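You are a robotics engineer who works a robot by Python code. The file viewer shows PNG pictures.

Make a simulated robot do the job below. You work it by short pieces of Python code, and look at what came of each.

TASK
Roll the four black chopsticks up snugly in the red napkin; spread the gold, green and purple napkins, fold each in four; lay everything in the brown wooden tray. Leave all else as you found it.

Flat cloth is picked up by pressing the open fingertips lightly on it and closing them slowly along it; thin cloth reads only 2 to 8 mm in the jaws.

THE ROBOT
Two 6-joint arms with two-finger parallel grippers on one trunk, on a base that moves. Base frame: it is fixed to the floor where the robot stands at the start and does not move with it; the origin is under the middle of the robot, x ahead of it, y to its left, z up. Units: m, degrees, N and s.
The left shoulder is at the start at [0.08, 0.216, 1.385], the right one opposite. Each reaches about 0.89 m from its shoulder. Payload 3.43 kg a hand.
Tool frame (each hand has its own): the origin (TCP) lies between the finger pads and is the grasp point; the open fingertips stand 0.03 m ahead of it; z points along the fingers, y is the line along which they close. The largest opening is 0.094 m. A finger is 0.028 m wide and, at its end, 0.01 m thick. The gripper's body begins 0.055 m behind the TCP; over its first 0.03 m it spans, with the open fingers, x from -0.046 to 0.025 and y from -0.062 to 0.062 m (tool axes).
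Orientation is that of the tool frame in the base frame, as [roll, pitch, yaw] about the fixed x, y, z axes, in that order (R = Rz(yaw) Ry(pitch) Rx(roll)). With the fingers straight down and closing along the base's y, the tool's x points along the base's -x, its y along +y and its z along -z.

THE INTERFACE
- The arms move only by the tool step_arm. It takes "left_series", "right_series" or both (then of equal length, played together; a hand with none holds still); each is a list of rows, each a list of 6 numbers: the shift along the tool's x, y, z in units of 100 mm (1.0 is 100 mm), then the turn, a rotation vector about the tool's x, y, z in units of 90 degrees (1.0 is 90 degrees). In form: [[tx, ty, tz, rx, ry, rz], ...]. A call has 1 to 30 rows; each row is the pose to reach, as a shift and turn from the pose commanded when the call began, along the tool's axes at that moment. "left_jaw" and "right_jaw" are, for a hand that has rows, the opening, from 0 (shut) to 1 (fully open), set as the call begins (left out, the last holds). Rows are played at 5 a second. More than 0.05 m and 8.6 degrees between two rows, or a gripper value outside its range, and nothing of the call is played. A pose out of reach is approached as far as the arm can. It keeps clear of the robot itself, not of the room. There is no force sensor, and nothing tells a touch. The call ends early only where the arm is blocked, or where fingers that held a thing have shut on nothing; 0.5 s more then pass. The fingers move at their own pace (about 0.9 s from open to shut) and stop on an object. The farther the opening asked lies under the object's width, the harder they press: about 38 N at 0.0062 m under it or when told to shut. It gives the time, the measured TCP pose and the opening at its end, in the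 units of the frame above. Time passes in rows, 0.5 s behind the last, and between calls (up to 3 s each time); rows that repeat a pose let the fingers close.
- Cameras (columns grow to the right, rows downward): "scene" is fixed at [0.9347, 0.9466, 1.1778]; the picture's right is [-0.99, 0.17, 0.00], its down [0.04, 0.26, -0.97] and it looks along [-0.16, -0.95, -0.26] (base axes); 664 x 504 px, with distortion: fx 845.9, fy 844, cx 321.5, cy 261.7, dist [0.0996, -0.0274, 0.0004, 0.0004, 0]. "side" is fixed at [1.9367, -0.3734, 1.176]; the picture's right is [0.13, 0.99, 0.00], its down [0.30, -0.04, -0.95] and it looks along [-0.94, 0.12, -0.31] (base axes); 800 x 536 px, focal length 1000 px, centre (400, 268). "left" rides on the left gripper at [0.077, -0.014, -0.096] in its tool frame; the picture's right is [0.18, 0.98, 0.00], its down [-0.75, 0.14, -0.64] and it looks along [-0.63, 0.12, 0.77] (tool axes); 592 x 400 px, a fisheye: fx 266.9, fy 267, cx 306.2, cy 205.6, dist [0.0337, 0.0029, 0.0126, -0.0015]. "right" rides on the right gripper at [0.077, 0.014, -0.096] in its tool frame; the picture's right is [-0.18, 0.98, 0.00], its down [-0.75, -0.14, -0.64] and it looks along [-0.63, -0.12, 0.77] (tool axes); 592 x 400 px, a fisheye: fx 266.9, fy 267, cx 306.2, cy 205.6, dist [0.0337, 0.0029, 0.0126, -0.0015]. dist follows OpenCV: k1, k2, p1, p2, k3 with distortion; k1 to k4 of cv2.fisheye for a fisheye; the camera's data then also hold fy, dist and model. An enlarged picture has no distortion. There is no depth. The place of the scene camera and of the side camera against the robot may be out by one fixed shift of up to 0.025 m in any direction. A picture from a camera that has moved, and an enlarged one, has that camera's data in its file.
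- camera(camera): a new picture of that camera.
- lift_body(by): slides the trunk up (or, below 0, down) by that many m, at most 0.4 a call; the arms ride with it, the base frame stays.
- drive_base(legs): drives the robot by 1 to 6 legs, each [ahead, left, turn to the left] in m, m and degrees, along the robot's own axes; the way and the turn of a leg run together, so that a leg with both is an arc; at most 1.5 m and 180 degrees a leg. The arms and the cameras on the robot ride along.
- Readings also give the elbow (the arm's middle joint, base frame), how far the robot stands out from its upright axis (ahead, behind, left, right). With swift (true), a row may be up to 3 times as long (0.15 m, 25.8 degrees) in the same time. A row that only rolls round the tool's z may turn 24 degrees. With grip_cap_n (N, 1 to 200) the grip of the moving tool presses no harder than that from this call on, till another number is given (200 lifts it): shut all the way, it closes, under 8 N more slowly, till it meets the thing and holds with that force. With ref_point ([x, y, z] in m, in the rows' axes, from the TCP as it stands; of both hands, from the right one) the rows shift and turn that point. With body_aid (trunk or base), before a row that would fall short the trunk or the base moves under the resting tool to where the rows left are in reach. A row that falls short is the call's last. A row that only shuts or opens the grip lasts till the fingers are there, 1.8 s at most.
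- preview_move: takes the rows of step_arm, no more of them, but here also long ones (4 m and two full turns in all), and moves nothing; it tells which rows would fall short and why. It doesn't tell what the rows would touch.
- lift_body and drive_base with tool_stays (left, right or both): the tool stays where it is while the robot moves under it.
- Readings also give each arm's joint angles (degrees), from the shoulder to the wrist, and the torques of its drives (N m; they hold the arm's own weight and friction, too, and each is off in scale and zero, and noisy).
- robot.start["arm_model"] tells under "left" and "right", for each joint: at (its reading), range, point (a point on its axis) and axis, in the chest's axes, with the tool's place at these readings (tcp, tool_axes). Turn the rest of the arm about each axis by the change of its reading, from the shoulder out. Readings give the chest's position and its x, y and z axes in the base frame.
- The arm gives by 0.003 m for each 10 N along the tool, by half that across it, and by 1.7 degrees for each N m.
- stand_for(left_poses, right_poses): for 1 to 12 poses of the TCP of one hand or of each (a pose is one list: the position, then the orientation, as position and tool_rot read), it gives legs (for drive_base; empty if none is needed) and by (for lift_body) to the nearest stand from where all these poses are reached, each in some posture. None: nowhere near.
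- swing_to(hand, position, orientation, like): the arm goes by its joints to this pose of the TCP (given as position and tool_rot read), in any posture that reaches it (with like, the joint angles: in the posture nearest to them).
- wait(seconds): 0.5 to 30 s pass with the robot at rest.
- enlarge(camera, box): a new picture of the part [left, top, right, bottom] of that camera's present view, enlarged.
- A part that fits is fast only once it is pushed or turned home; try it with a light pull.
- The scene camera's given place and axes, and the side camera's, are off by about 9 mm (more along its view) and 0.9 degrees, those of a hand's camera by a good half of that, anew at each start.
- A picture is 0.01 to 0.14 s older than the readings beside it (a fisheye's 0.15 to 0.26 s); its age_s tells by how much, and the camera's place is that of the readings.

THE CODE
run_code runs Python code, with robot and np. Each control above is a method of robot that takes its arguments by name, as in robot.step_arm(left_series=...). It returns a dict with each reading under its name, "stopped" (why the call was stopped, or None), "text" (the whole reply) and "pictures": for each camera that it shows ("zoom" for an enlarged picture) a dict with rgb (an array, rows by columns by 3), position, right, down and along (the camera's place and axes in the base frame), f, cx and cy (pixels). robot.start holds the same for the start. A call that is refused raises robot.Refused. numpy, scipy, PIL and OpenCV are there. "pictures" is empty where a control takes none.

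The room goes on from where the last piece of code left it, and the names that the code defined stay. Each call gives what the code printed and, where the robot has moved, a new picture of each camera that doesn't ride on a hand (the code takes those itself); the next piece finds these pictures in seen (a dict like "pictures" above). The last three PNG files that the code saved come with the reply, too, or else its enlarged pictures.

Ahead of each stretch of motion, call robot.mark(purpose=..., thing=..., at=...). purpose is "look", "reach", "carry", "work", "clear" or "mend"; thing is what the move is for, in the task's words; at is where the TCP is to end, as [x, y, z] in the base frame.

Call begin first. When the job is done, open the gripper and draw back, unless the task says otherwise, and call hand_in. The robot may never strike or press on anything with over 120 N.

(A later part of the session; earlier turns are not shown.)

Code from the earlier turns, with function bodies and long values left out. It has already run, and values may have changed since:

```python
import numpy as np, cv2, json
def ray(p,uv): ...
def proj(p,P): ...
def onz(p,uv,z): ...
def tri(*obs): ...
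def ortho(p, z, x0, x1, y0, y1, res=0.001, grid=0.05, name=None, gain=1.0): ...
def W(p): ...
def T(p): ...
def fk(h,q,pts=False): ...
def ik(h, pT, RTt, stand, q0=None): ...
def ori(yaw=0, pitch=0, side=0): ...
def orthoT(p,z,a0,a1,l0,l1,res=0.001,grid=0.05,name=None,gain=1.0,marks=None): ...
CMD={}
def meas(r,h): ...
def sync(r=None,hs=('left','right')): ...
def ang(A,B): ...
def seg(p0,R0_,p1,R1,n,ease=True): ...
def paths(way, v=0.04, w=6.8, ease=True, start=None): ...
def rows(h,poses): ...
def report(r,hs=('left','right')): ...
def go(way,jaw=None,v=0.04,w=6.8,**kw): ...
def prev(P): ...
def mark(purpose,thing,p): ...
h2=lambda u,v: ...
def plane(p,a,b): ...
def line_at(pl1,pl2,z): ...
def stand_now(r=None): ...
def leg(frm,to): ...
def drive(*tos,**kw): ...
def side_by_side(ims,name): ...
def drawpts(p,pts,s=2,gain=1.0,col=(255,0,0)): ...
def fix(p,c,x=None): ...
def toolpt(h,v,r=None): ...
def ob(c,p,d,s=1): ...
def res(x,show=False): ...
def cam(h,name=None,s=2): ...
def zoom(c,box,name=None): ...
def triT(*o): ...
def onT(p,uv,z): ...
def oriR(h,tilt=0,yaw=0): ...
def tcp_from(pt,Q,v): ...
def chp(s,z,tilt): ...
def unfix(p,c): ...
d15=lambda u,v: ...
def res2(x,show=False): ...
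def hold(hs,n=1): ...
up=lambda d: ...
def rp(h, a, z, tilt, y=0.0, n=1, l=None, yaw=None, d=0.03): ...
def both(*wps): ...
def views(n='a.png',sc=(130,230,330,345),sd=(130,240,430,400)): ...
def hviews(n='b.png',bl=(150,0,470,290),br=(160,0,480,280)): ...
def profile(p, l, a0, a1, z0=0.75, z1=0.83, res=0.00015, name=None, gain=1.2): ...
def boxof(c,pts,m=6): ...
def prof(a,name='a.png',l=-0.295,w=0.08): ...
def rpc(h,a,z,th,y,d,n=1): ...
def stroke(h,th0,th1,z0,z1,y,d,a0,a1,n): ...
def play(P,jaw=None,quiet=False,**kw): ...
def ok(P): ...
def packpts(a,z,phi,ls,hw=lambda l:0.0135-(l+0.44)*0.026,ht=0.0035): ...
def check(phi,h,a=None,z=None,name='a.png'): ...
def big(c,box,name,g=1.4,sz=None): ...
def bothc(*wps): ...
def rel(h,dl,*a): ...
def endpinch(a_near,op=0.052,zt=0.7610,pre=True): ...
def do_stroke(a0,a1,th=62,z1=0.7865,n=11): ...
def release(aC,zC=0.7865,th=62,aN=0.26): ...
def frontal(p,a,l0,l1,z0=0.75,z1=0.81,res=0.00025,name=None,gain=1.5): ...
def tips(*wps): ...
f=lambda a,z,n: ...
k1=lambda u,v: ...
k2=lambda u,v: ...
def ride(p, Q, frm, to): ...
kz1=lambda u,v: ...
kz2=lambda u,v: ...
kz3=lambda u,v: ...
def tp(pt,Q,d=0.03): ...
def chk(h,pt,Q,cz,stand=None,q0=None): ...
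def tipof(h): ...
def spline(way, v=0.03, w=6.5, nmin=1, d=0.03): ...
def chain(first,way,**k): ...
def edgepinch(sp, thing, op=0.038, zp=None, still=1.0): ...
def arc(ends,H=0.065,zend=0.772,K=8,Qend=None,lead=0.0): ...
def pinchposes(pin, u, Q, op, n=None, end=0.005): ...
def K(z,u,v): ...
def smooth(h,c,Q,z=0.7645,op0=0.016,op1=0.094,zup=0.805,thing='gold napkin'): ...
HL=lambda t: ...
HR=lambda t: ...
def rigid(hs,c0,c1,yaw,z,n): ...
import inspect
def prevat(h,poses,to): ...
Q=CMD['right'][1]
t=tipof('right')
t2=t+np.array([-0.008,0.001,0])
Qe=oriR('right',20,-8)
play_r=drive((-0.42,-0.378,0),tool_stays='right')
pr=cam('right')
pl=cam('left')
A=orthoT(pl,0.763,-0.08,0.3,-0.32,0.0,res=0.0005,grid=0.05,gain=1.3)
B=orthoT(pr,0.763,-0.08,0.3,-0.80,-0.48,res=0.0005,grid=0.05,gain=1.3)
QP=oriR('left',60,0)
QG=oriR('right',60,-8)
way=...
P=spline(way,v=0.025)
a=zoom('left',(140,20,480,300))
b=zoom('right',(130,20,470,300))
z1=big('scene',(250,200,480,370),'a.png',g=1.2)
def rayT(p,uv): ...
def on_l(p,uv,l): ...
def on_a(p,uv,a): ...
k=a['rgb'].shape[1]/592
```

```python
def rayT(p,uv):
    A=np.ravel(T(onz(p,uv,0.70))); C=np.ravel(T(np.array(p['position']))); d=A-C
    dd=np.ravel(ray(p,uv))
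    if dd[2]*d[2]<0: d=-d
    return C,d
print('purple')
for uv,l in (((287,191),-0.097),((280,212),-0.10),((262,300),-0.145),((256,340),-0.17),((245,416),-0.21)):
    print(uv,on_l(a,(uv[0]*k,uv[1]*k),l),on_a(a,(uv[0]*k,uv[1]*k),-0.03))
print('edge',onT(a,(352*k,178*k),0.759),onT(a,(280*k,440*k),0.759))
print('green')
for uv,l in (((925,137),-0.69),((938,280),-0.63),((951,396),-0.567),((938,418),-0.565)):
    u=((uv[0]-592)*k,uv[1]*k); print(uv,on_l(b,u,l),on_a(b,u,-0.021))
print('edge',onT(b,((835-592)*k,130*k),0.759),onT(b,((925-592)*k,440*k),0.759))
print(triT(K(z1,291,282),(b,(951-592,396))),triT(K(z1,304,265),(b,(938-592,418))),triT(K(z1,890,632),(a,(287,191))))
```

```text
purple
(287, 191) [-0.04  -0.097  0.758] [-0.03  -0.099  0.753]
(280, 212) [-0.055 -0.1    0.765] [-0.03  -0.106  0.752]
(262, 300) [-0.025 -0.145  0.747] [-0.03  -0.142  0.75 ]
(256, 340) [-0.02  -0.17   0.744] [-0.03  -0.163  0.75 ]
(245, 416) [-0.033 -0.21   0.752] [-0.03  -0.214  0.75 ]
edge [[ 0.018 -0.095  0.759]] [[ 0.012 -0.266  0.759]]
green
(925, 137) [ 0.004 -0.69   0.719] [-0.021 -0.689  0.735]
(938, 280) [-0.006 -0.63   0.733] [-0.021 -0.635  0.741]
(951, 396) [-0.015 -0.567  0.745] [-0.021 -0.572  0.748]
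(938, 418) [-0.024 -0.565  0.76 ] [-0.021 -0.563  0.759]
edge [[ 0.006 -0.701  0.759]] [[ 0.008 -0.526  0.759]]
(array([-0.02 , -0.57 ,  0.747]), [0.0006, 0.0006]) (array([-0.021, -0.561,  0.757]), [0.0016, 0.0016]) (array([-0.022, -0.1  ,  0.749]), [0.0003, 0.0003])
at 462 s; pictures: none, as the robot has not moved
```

```python
def upv(Q):
    y=Q[:,1]; return y*np.sign(y[2])
def cen(low,Q,op): return np.asarray(low,float)+upv(Q)*op/2
def scoop_plan(sp,op=0.07,zl=0.719,zt=0.759,a_in=-0.003,back=0.034):
    way={}; rows2={}; n=int(round((op-0.003)/0.003))
    for h,(l,Q) in sp.items():
        f=np.array([Q[0,2],Q[1,2],0]); f/=np.linalg.norm(f); p=np.array([a_in,l,zl])
        way[h]=[(cen(p-f*back+[0,0,0.003],Q,op),Q),(cen(p,Q,op),Q)]
        R2=[(tp(cen(p,Q,op),Q),Q)]
        for i in range(1,n+1):
            s=i/n; R2.append((tp(cen([a_in,l,zl+(zt-zl)*(1-(1-s)**1.5)],Q,op-(op-0.003)*s),Q),Q))
        rows2[h]=R2+[R2[-1]]*2
    return way,rows2
way,R2=scoop_plan({'left':(-0.153,QP),'right':(-0.631,QG)})
P=spline(way,v=0.015); ok({h:P[h]+R2[h] for h in P})
mark('reach','purple and green napkins',P['left'][-1][0]); r=play(P,{'left':0.07,'right':0.07})
a=zoom('left',(140,20,480,300)); b=zoom('right',(130,20,470,300)); side_by_side([a['rgb'],b['rgb']],'b.png')
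z1=big('scene',(250,200,480,370),'a.png',g=1.2)
```

```text
left T [-0.012 -0.153  0.764] err mm [-0.2 -0.5  0.1] deg 0.3 open 0.07 q [3.9, -31.2, 0.0, 112.8, 8.6, -22.1, -99.7] tq [0.36, -0.69, 0.13, 7.75, 0.0, 1.1, 0.01]
right T [-0.012 -0.63   0.764] err mm [-0.5 -0.3  0.2] deg 0.1 open 0.0696 q [3.6, -30.9, 0.0, 112.5, -10.5, -21.9, -78.1] tq [0.09, -1.44, 0.12, 8.36, -0.25, 1.17, 0.07]
t 463.4 chest [0.2331, -0.4609, 1.28] stopped None
at 463 s; pictures: scene, side, b.png, a.png
```

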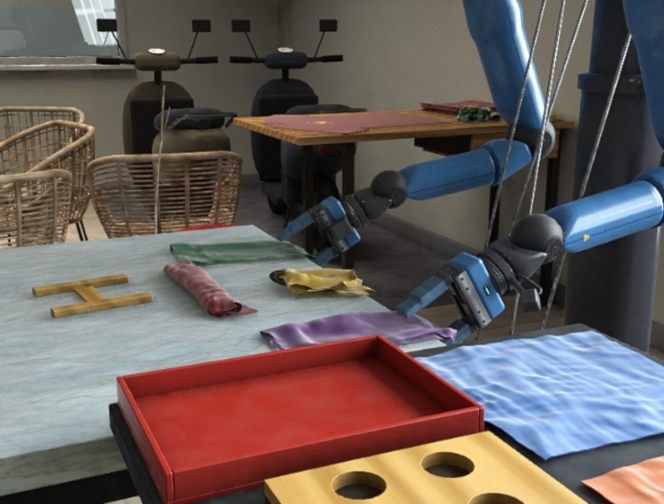

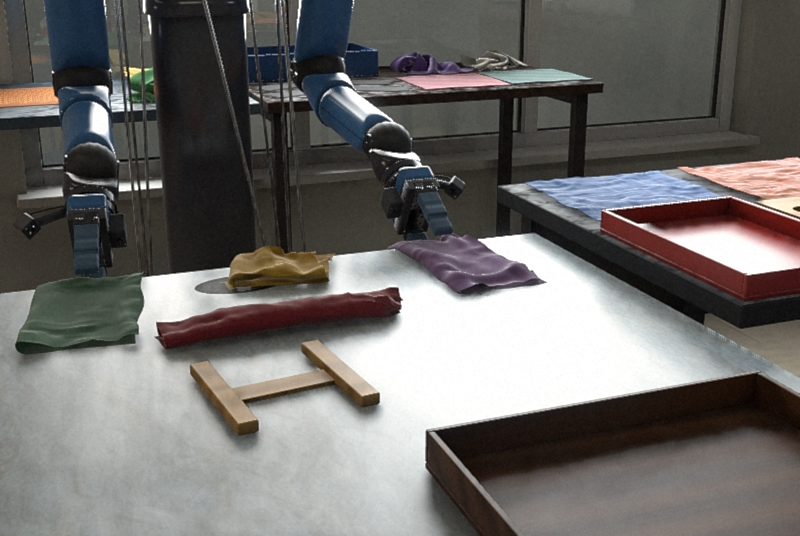

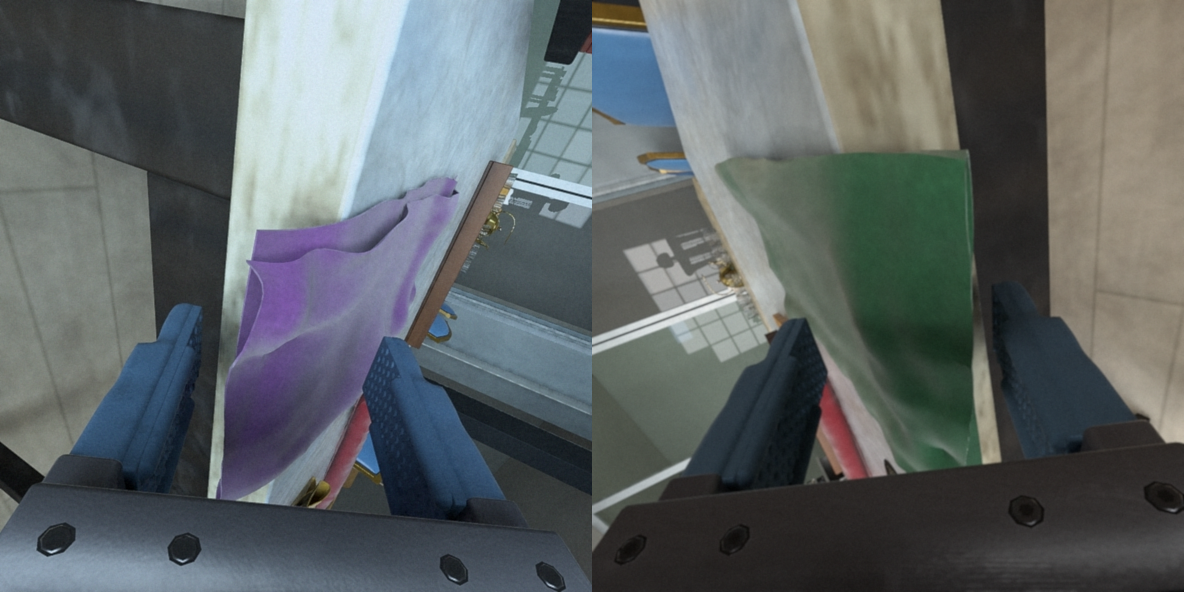

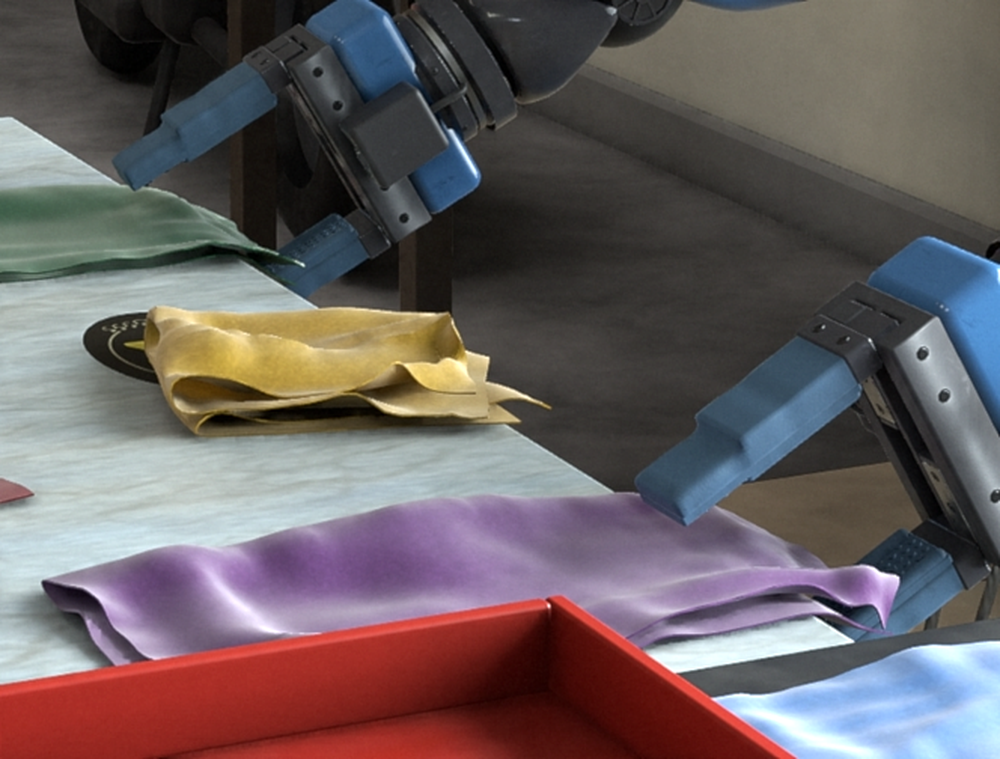

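```python
mark('work','purple and green napkins',R2['left'][-1][0]); r=play(R2,{'left':0,'right':0},grip_cap_n=7.5)
a=zoom('left',(140,20,480,300)); b=zoom('right',(130,20,470,300)); side_by_side([a['rgb'],b['rgb']],'b.png')
z1=big('scene',(250,200,480,370),'a.png',g=1.2)
```

```text
SHORT/STOPPED stopped in row 8 (right hand): the held thing left the tool; the commanded pose is now the measured one []
left T [-0.017 -0.153  0.772] err mm [0. 0. 0.] deg 0.0 open 0.0152 q [4.1, -32.3, 0.0, 114.6, 9.1, -22.6, -100.7] tq [0.75, -0.17, 0.28, 7.55, 0.06, 1.14, -0.01]
right T [-0.021 -0.629  0.77 ] err mm [0. 0. 0.] deg 0.0 open 0.0144 q [3.8, -32.4, 0.0, 114.5, -8.7, -23.1, -80.3] tq [0.69, 0.3, 0.04, 8.01, -0.13, 1.24, 0.12]
t 469.4 chest [0.2325, -0.4608, 1.2801] stopped stopped in row 8 (right hand): the held thing left the tool; the commanded pose is now the measured one
at 469 s; pictures: scene, side, b.png, a.png
```

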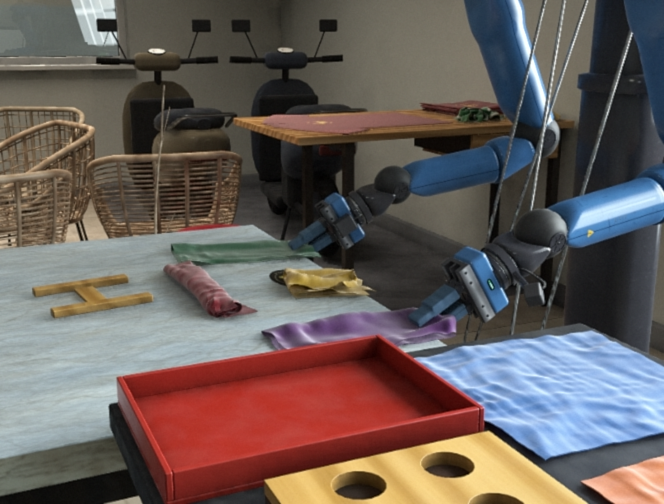

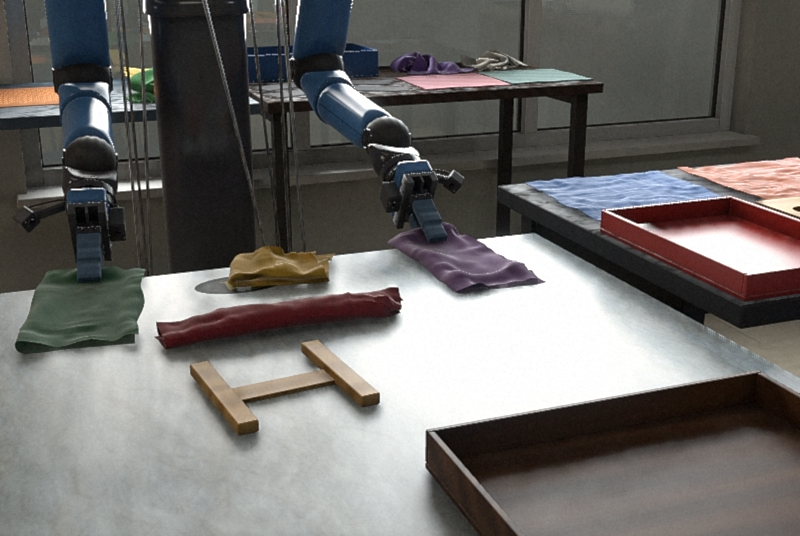

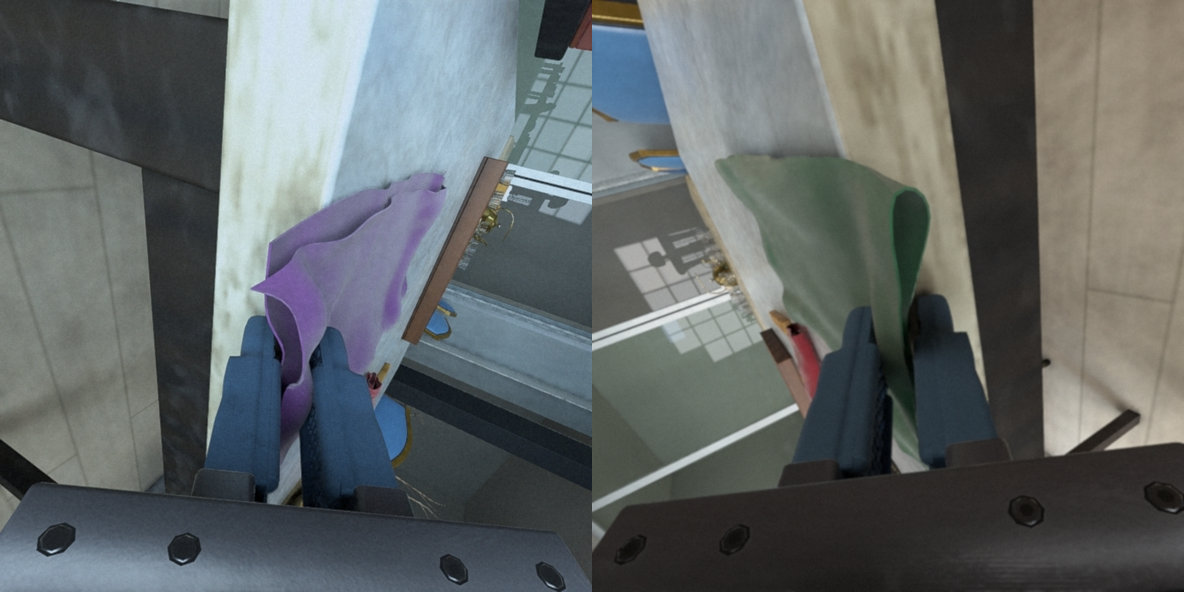

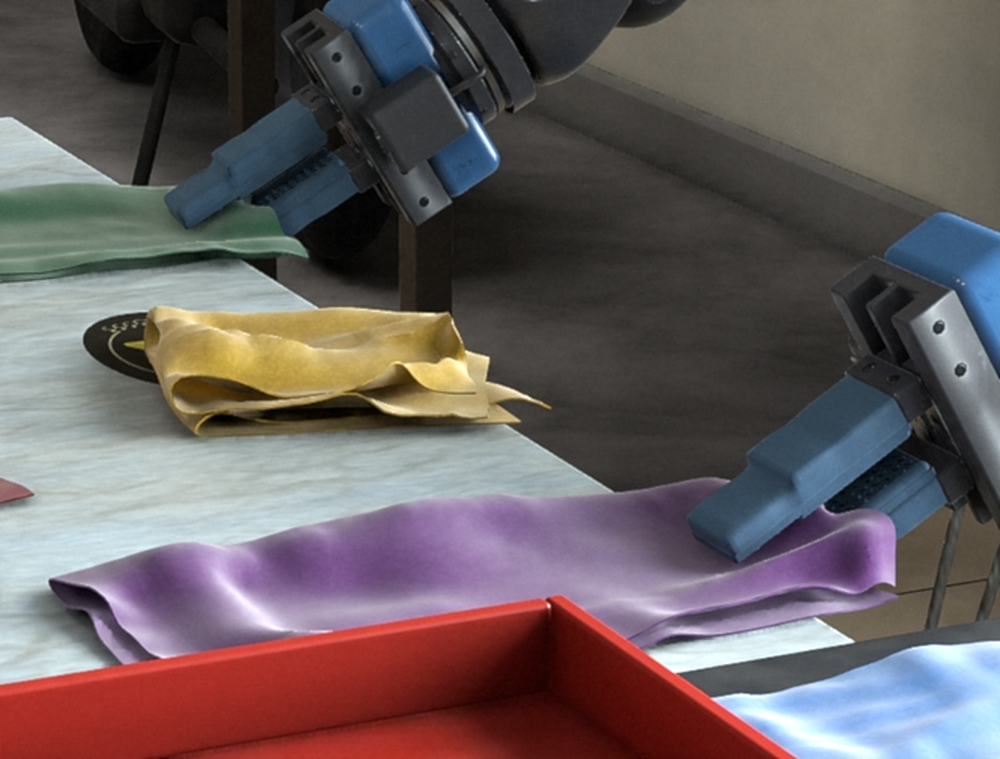

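```python
print(tipof('left'),tipof('right'))
P=paths({'left':[(tp((0.004,-0.153,0.765),QP),QP,3),(tp((0.004,-0.153,0.765),QP),QP,3)],'right':[(tp((0.001,-0.632,0.765),QG),QG,3),(tp((0.001,-0.632,0.765),QG),QG,3)]})
mark('work','purple and green napkins',P['left'][-1][0]); r=play(P,{'left':0,'right':0},grip_cap_n=17)
a=zoom('left',(140,20,480,300)); b=zoom('right',(130,20,470,300)); side_by_side([a['rgb'],b['rgb']],'b.png')
z1=big('scene',(250,200,480,370),'a.png',g=1.2)
```

```text
[ 0.009 -0.153  0.757] [ 0.005 -0.633  0.754]
left T [-0.022 -0.153  0.78 ] err mm [ 0.3 -0.2 -0.1] deg 0.2 open 0.014 q [4.3, -33.4, 0.0, 116.6, 9.0, -23.6, -100.7] tq [0.41, -0.71, 0.38, 7.65, 0.04, 1.09, -0.02]
right T [-0.024 -0.629  0.779] err mm [ 0.7 -0.9 -0.5] deg 0.2 open 0.006 q [4.0, -33.4, 0.0, 116.5, -8.3, -23.3, -80.3] tq [0.32, -1.85, -0.12, 8.2, -0.18, 1.1, 0.03]
t 471.9 chest [0.233, -0.4608, 1.28] stopped None
at 473 s; pictures: scene, side, b.png, a.png
```

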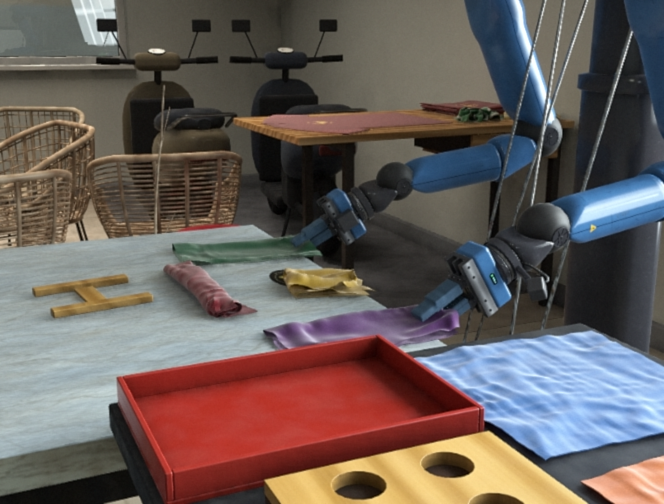

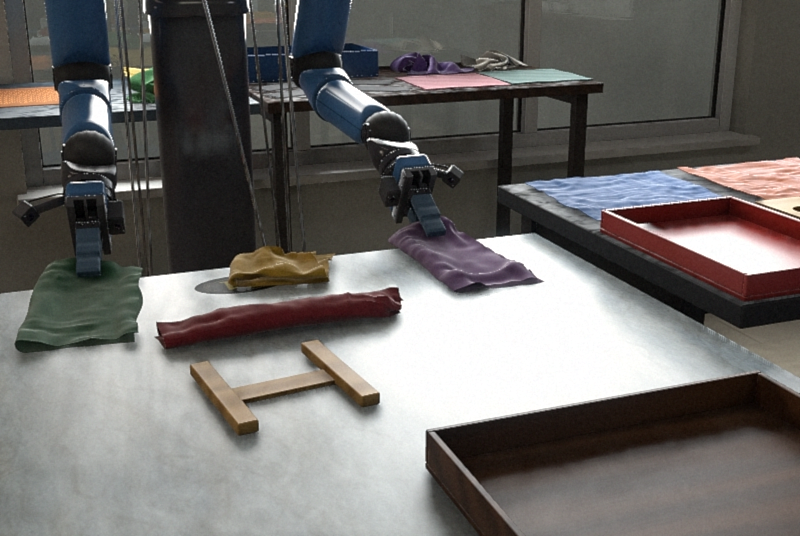

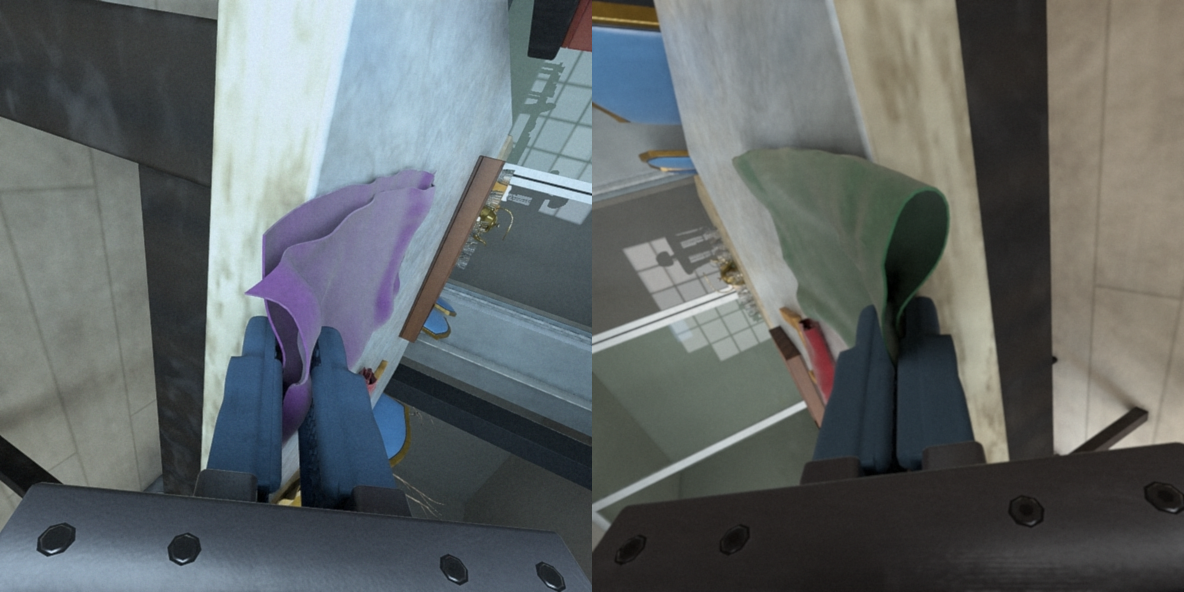

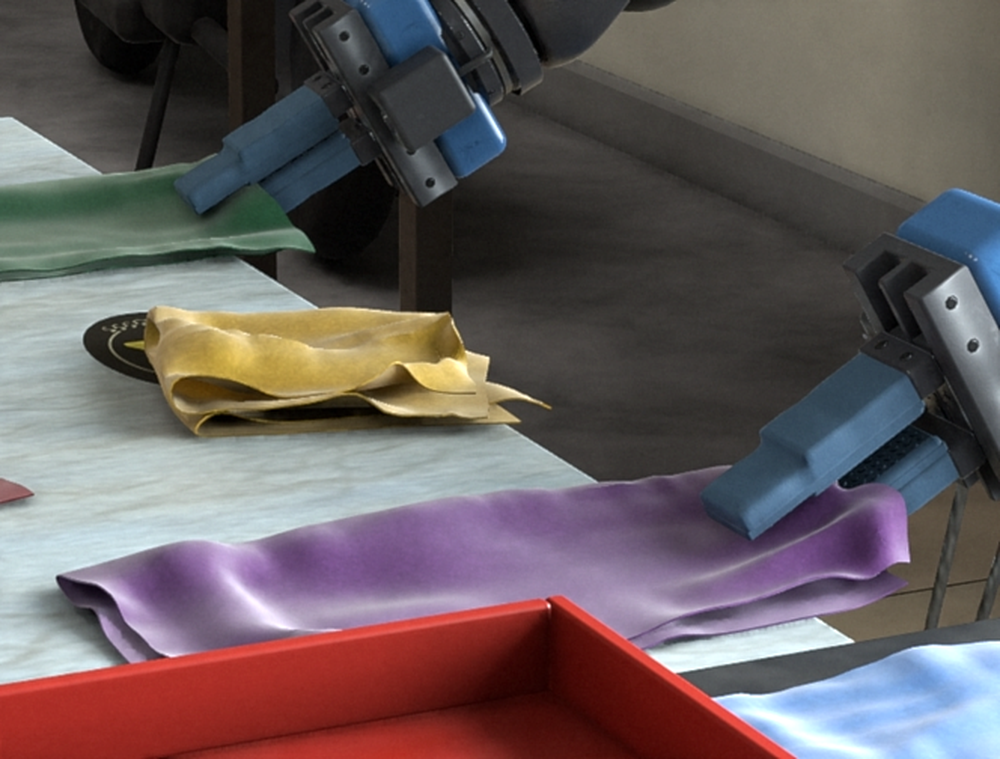

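```python
r=play(hold(('left','right'),2),{'left':0,'right':0},grip_cap_n=200)
a=zoom('left',(140,20,480,300)); b=zoom('right',(130,20,470,300)); side_by_side([a['rgb'],b['rgb']],'b.png')
```

```text
left T [-0.022 -0.154  0.78 ] err mm [ 0.2 -0.9 -0.1] deg 0.2 open 0.0116 q [4.0, -33.4, 0.0, 116.6, 8.5, -23.5, -100.0] tq [0.45, -0.3, 0.17, 7.48, 0.01, 1.07, 0.03]
right T [-0.024 -0.629  0.779] err mm [ 0.8 -0.9 -1. ] deg 0.1 open 0.0056 q [4.0, -33.4, 0.0, 116.4, -8.4, -23.3, -80.3] tq [0.04, -1.49, 0.1, 8.12, -0.15, 1.15, 0.06]
t 477.0 chest [0.233, -0.4608, 1.28] stopped None
at 477 s; pictures: scene, side, b.png
```

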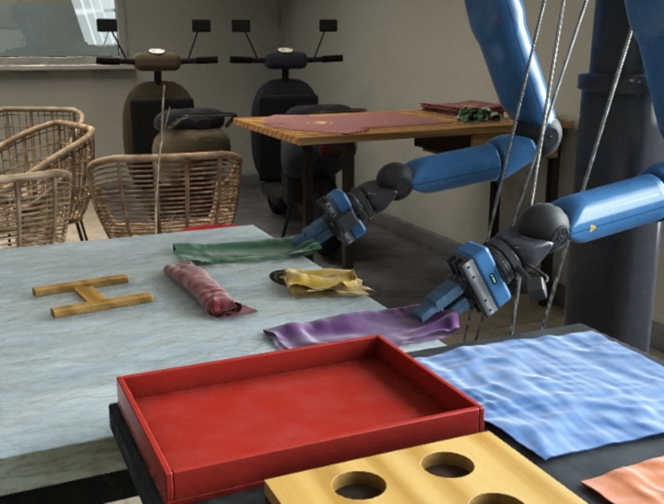

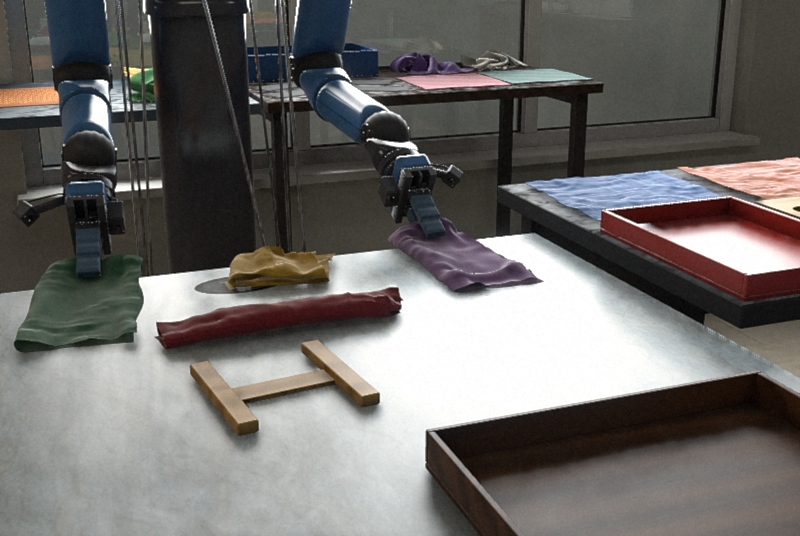

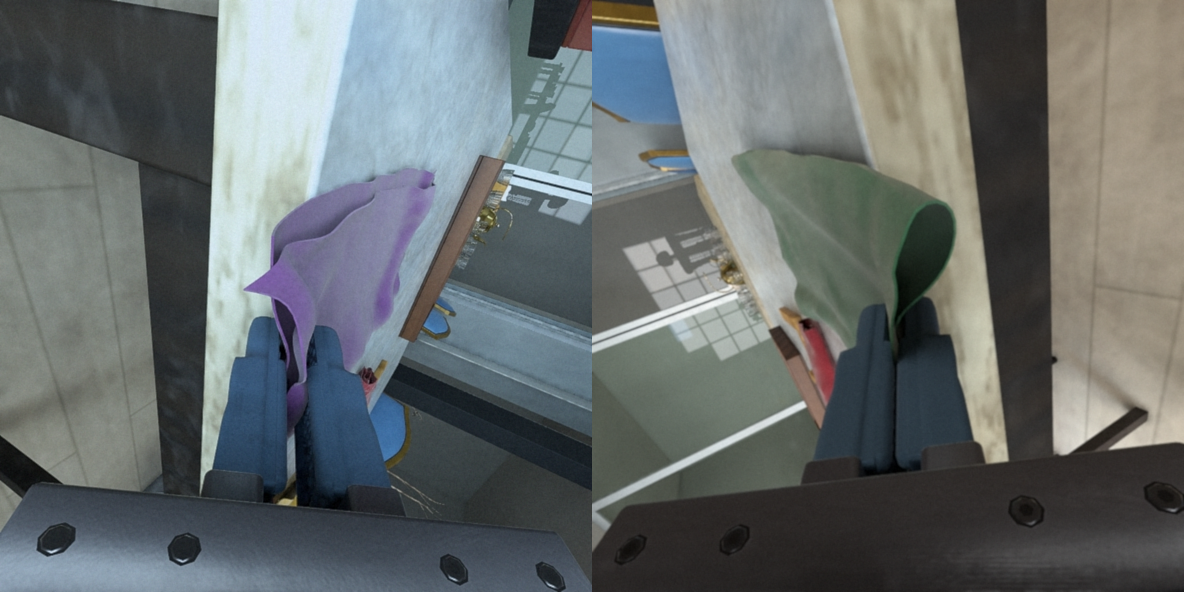

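```python
s0={h:tipof(h).copy() for h in ('left','right')}; yw={'left':0,'right':-8}
def fp(h,d,z,t,dl=0.0,dy=0.0):
    u=np.array([np.cos(np.radians(yw[h])),np.sin(np.radians(yw[h]))])
    return (np.r_[s0[h][:2]+u*d+np.array([0,dl]),z],oriR(h,t,yw[h]+dy))
wp=[(0.008,0.79,56),(0.035,0.822,42),(0.08,0.84,22),(0.12,0.832,4),(0.15,0.81,-8)]
P=spline({h:[fp(h,*w_) for w_ in wp] for h in s0},v=0.016,w=5); ok(P)
mark('work','purple and green napkins',P['left'][-1][0]); r=play(P)
pr=cam('right'); pl=cam('left')
A=orthoT(pl,0.763,0.0,0.3,-0.32,0.0,res=0.0005,grid=0.05,gain=1.3); B=orthoT(pr,0.763,0.0,0.3,-0.80,-0.48,res=0.0005,grid=0.05,gain=1.3)
side_by_side([np.array(A),np.array(B)],'o.png')
z1=big('scene',(150,200,420,370),'a.png',g=1.2)
a=zoom('side',(380,190,570,310)); b=zoom('side',(0,240,190,360)); side_by_side([a['rgb'],b['rgb']],'b.png')
```

```text
left T [ 0.158 -0.154  0.84 ] err mm [ 0.1 -1.   0.1] deg 0.1 open 0.0096 q [1.1, 30.0, 0.0, 77.2, -0.1, -115.0, -91.1] tq [0.61, 19.43, 0.18, 6.42, -0.01, -0.11, 0.0]
right T [ 0.155 -0.655  0.839] err mm [ 1.1 -1.2 -0.5] deg 0.1 open 0.0056 q [6.9, 30.2, 0.0, 76.7, 0.3, -115.0, -88.9] tq [0.41, 17.73, -0.05, 7.21, -0.12, -0.07, 0.08]
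t 483.5 chest [0.2331, -0.4608, 1.28] stopped None
at 485 s; pictures: scene, side, o.png, a.png, b.png
```

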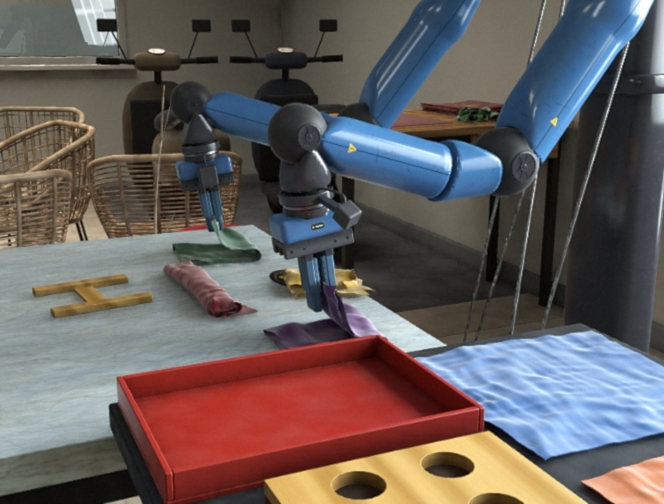

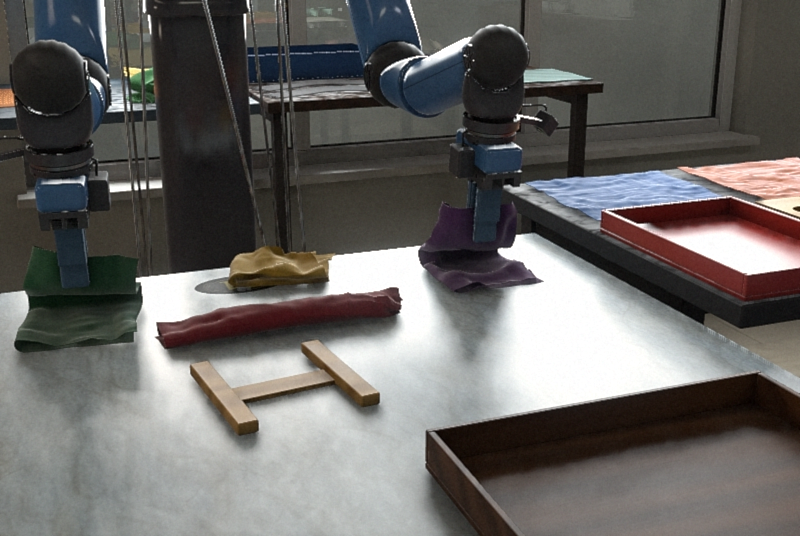

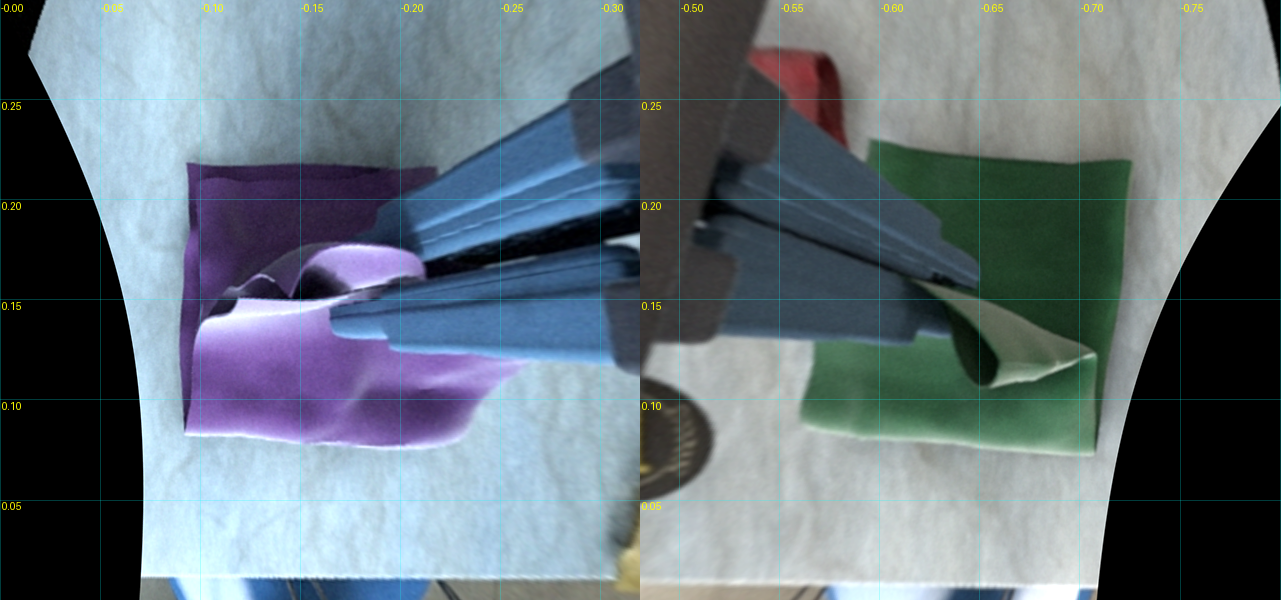

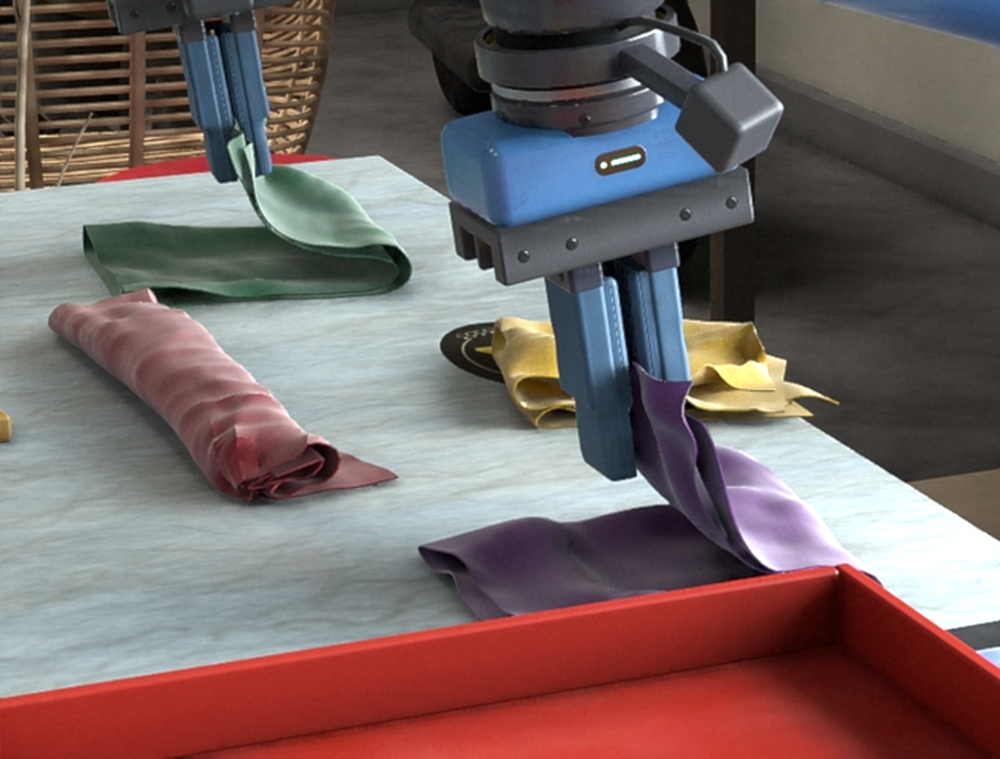

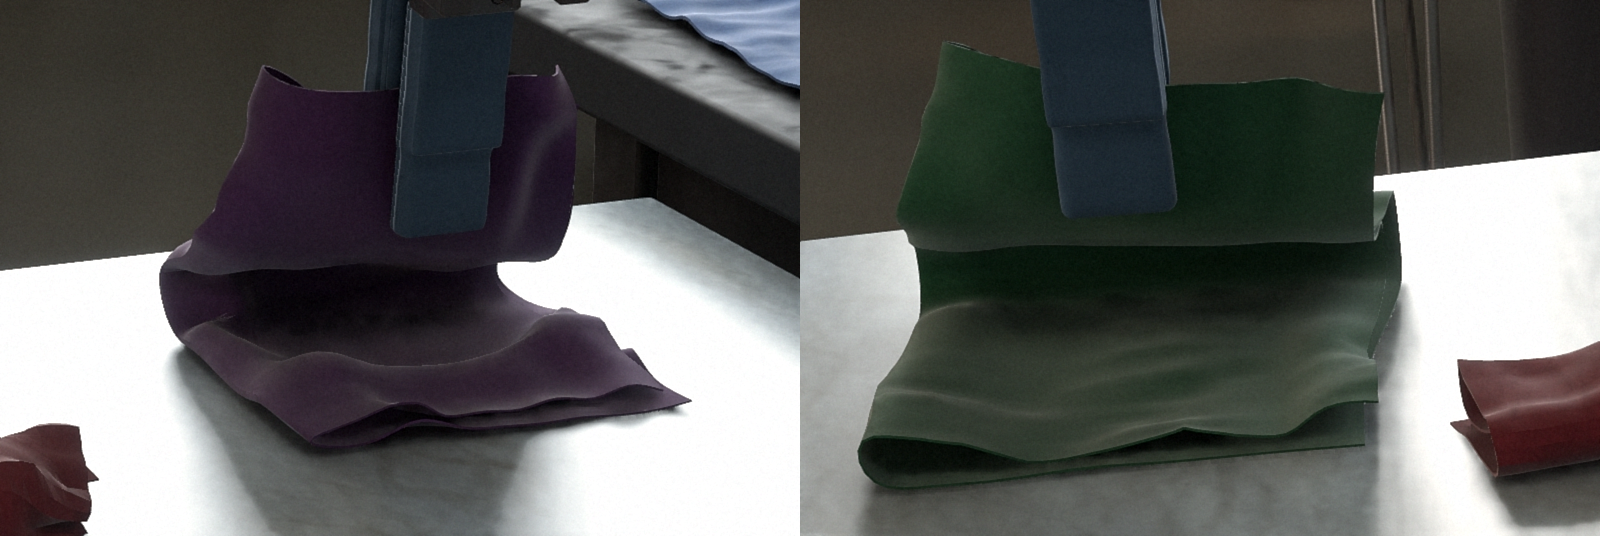

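```python
way={'left':[fp('left',0.163,0.793,-11,0.0),fp('left',0.169,0.773,-13,0.0)],'right':[fp('right',0.176,0.795,-11),fp('right',0.188,0.773,-13)]}
P=spline(way,v=0.012); ok(P); mark('work','purple and green napkins',P['left'][-1][0]); r=play(P)
z0=big('scene',(150,200,420,370),'c.png',g=1.2)
way={'left':[fp('left',0.176,0.774,-11),fp('left',0.186,0.778,-8),fp('left',0.192,0.825,0)],'right':[fp('right',0.195,0.774,-11),fp('right',0.205,0.778,-8),fp('right',0.21,0.825,0)]}
P=paths({h:[(tp(p,Q),Q,n) for (p,Q),n in zip(way[h],(2,2,4))] for h in way}); ok(P)
mark('clear','purple and green napkins',P['left'][-1][0]); r=play(P,{'left':0.05,'right':0.045})
pr=cam('right'); pl=cam('left')
A=orthoT(pl,0.768,0.0,0.3,-0.32,0.0,res=0.0005,grid=0.05,gain=1.3); B=orthoT(pr,0.768,0.0,0.3,-0.80,-0.48,res=0.0005,grid=0.05,gain=1.3)
side_by_side([np.array(A),np.array(B)],'o.png')
z1=big('scene',(150,200,420,370),'a.png',g=1.2)
a=zoom('side',(380,190,570,310)); b=zoom('side',(0,240,190,360)); side_by_side([a['rgb'],b['rgb']],'b.png')
```

```text
left T [ 0.18  -0.153  0.802] err mm [ 0.6 -0.5 -0.4] deg 0.3 open 0.0096 q [1.2, 37.0, 0.0, 57.7, 0.0, -107.6, -91.0] tq [1.0, 20.64, 0.33, 6.83, 0.0, -0.29, -0.03]
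right T [ 0.195 -0.661  0.801] err mm [ 0.9 -1.5 -0.7] deg 0.4 open 0.0056 q [7.1, 41.3, 0.0, 49.9, 0.5, -104.0, -89.1] tq [0.54, 20.59, 0.03, 7.12, -0.09, -0.24, 0.05]
t 490.0 chest [0.2336, -0.4607, 1.28] stopped None
left T [ 0.196 -0.154  0.855] err mm [ 0.4 -1.4  0.1] deg 0.2 open 0.0496 q [1.0, 32.4, 0.0, 76.2, -0.1, -108.7, -90.8] tq [0.89, 19.89, 0.27, 6.67, 0.0, -0.12, 0.0]
right T [ 0.209 -0.662  0.855] err mm [ 0.4 -1.1 -0.4] deg 0.1 open 0.0448 q [6.9, 35.4, 0.0, 70.9, 0.1, -106.4, -89.0] tq [0.49, 20.25, 0.2, 6.59, -0.08, 0.12, 0.08]
t 492.8 chest [0.2329, -0.4609, 1.28] stopped None
at 493 s; pictures: scene, side, o.png, a.png, b.png
```

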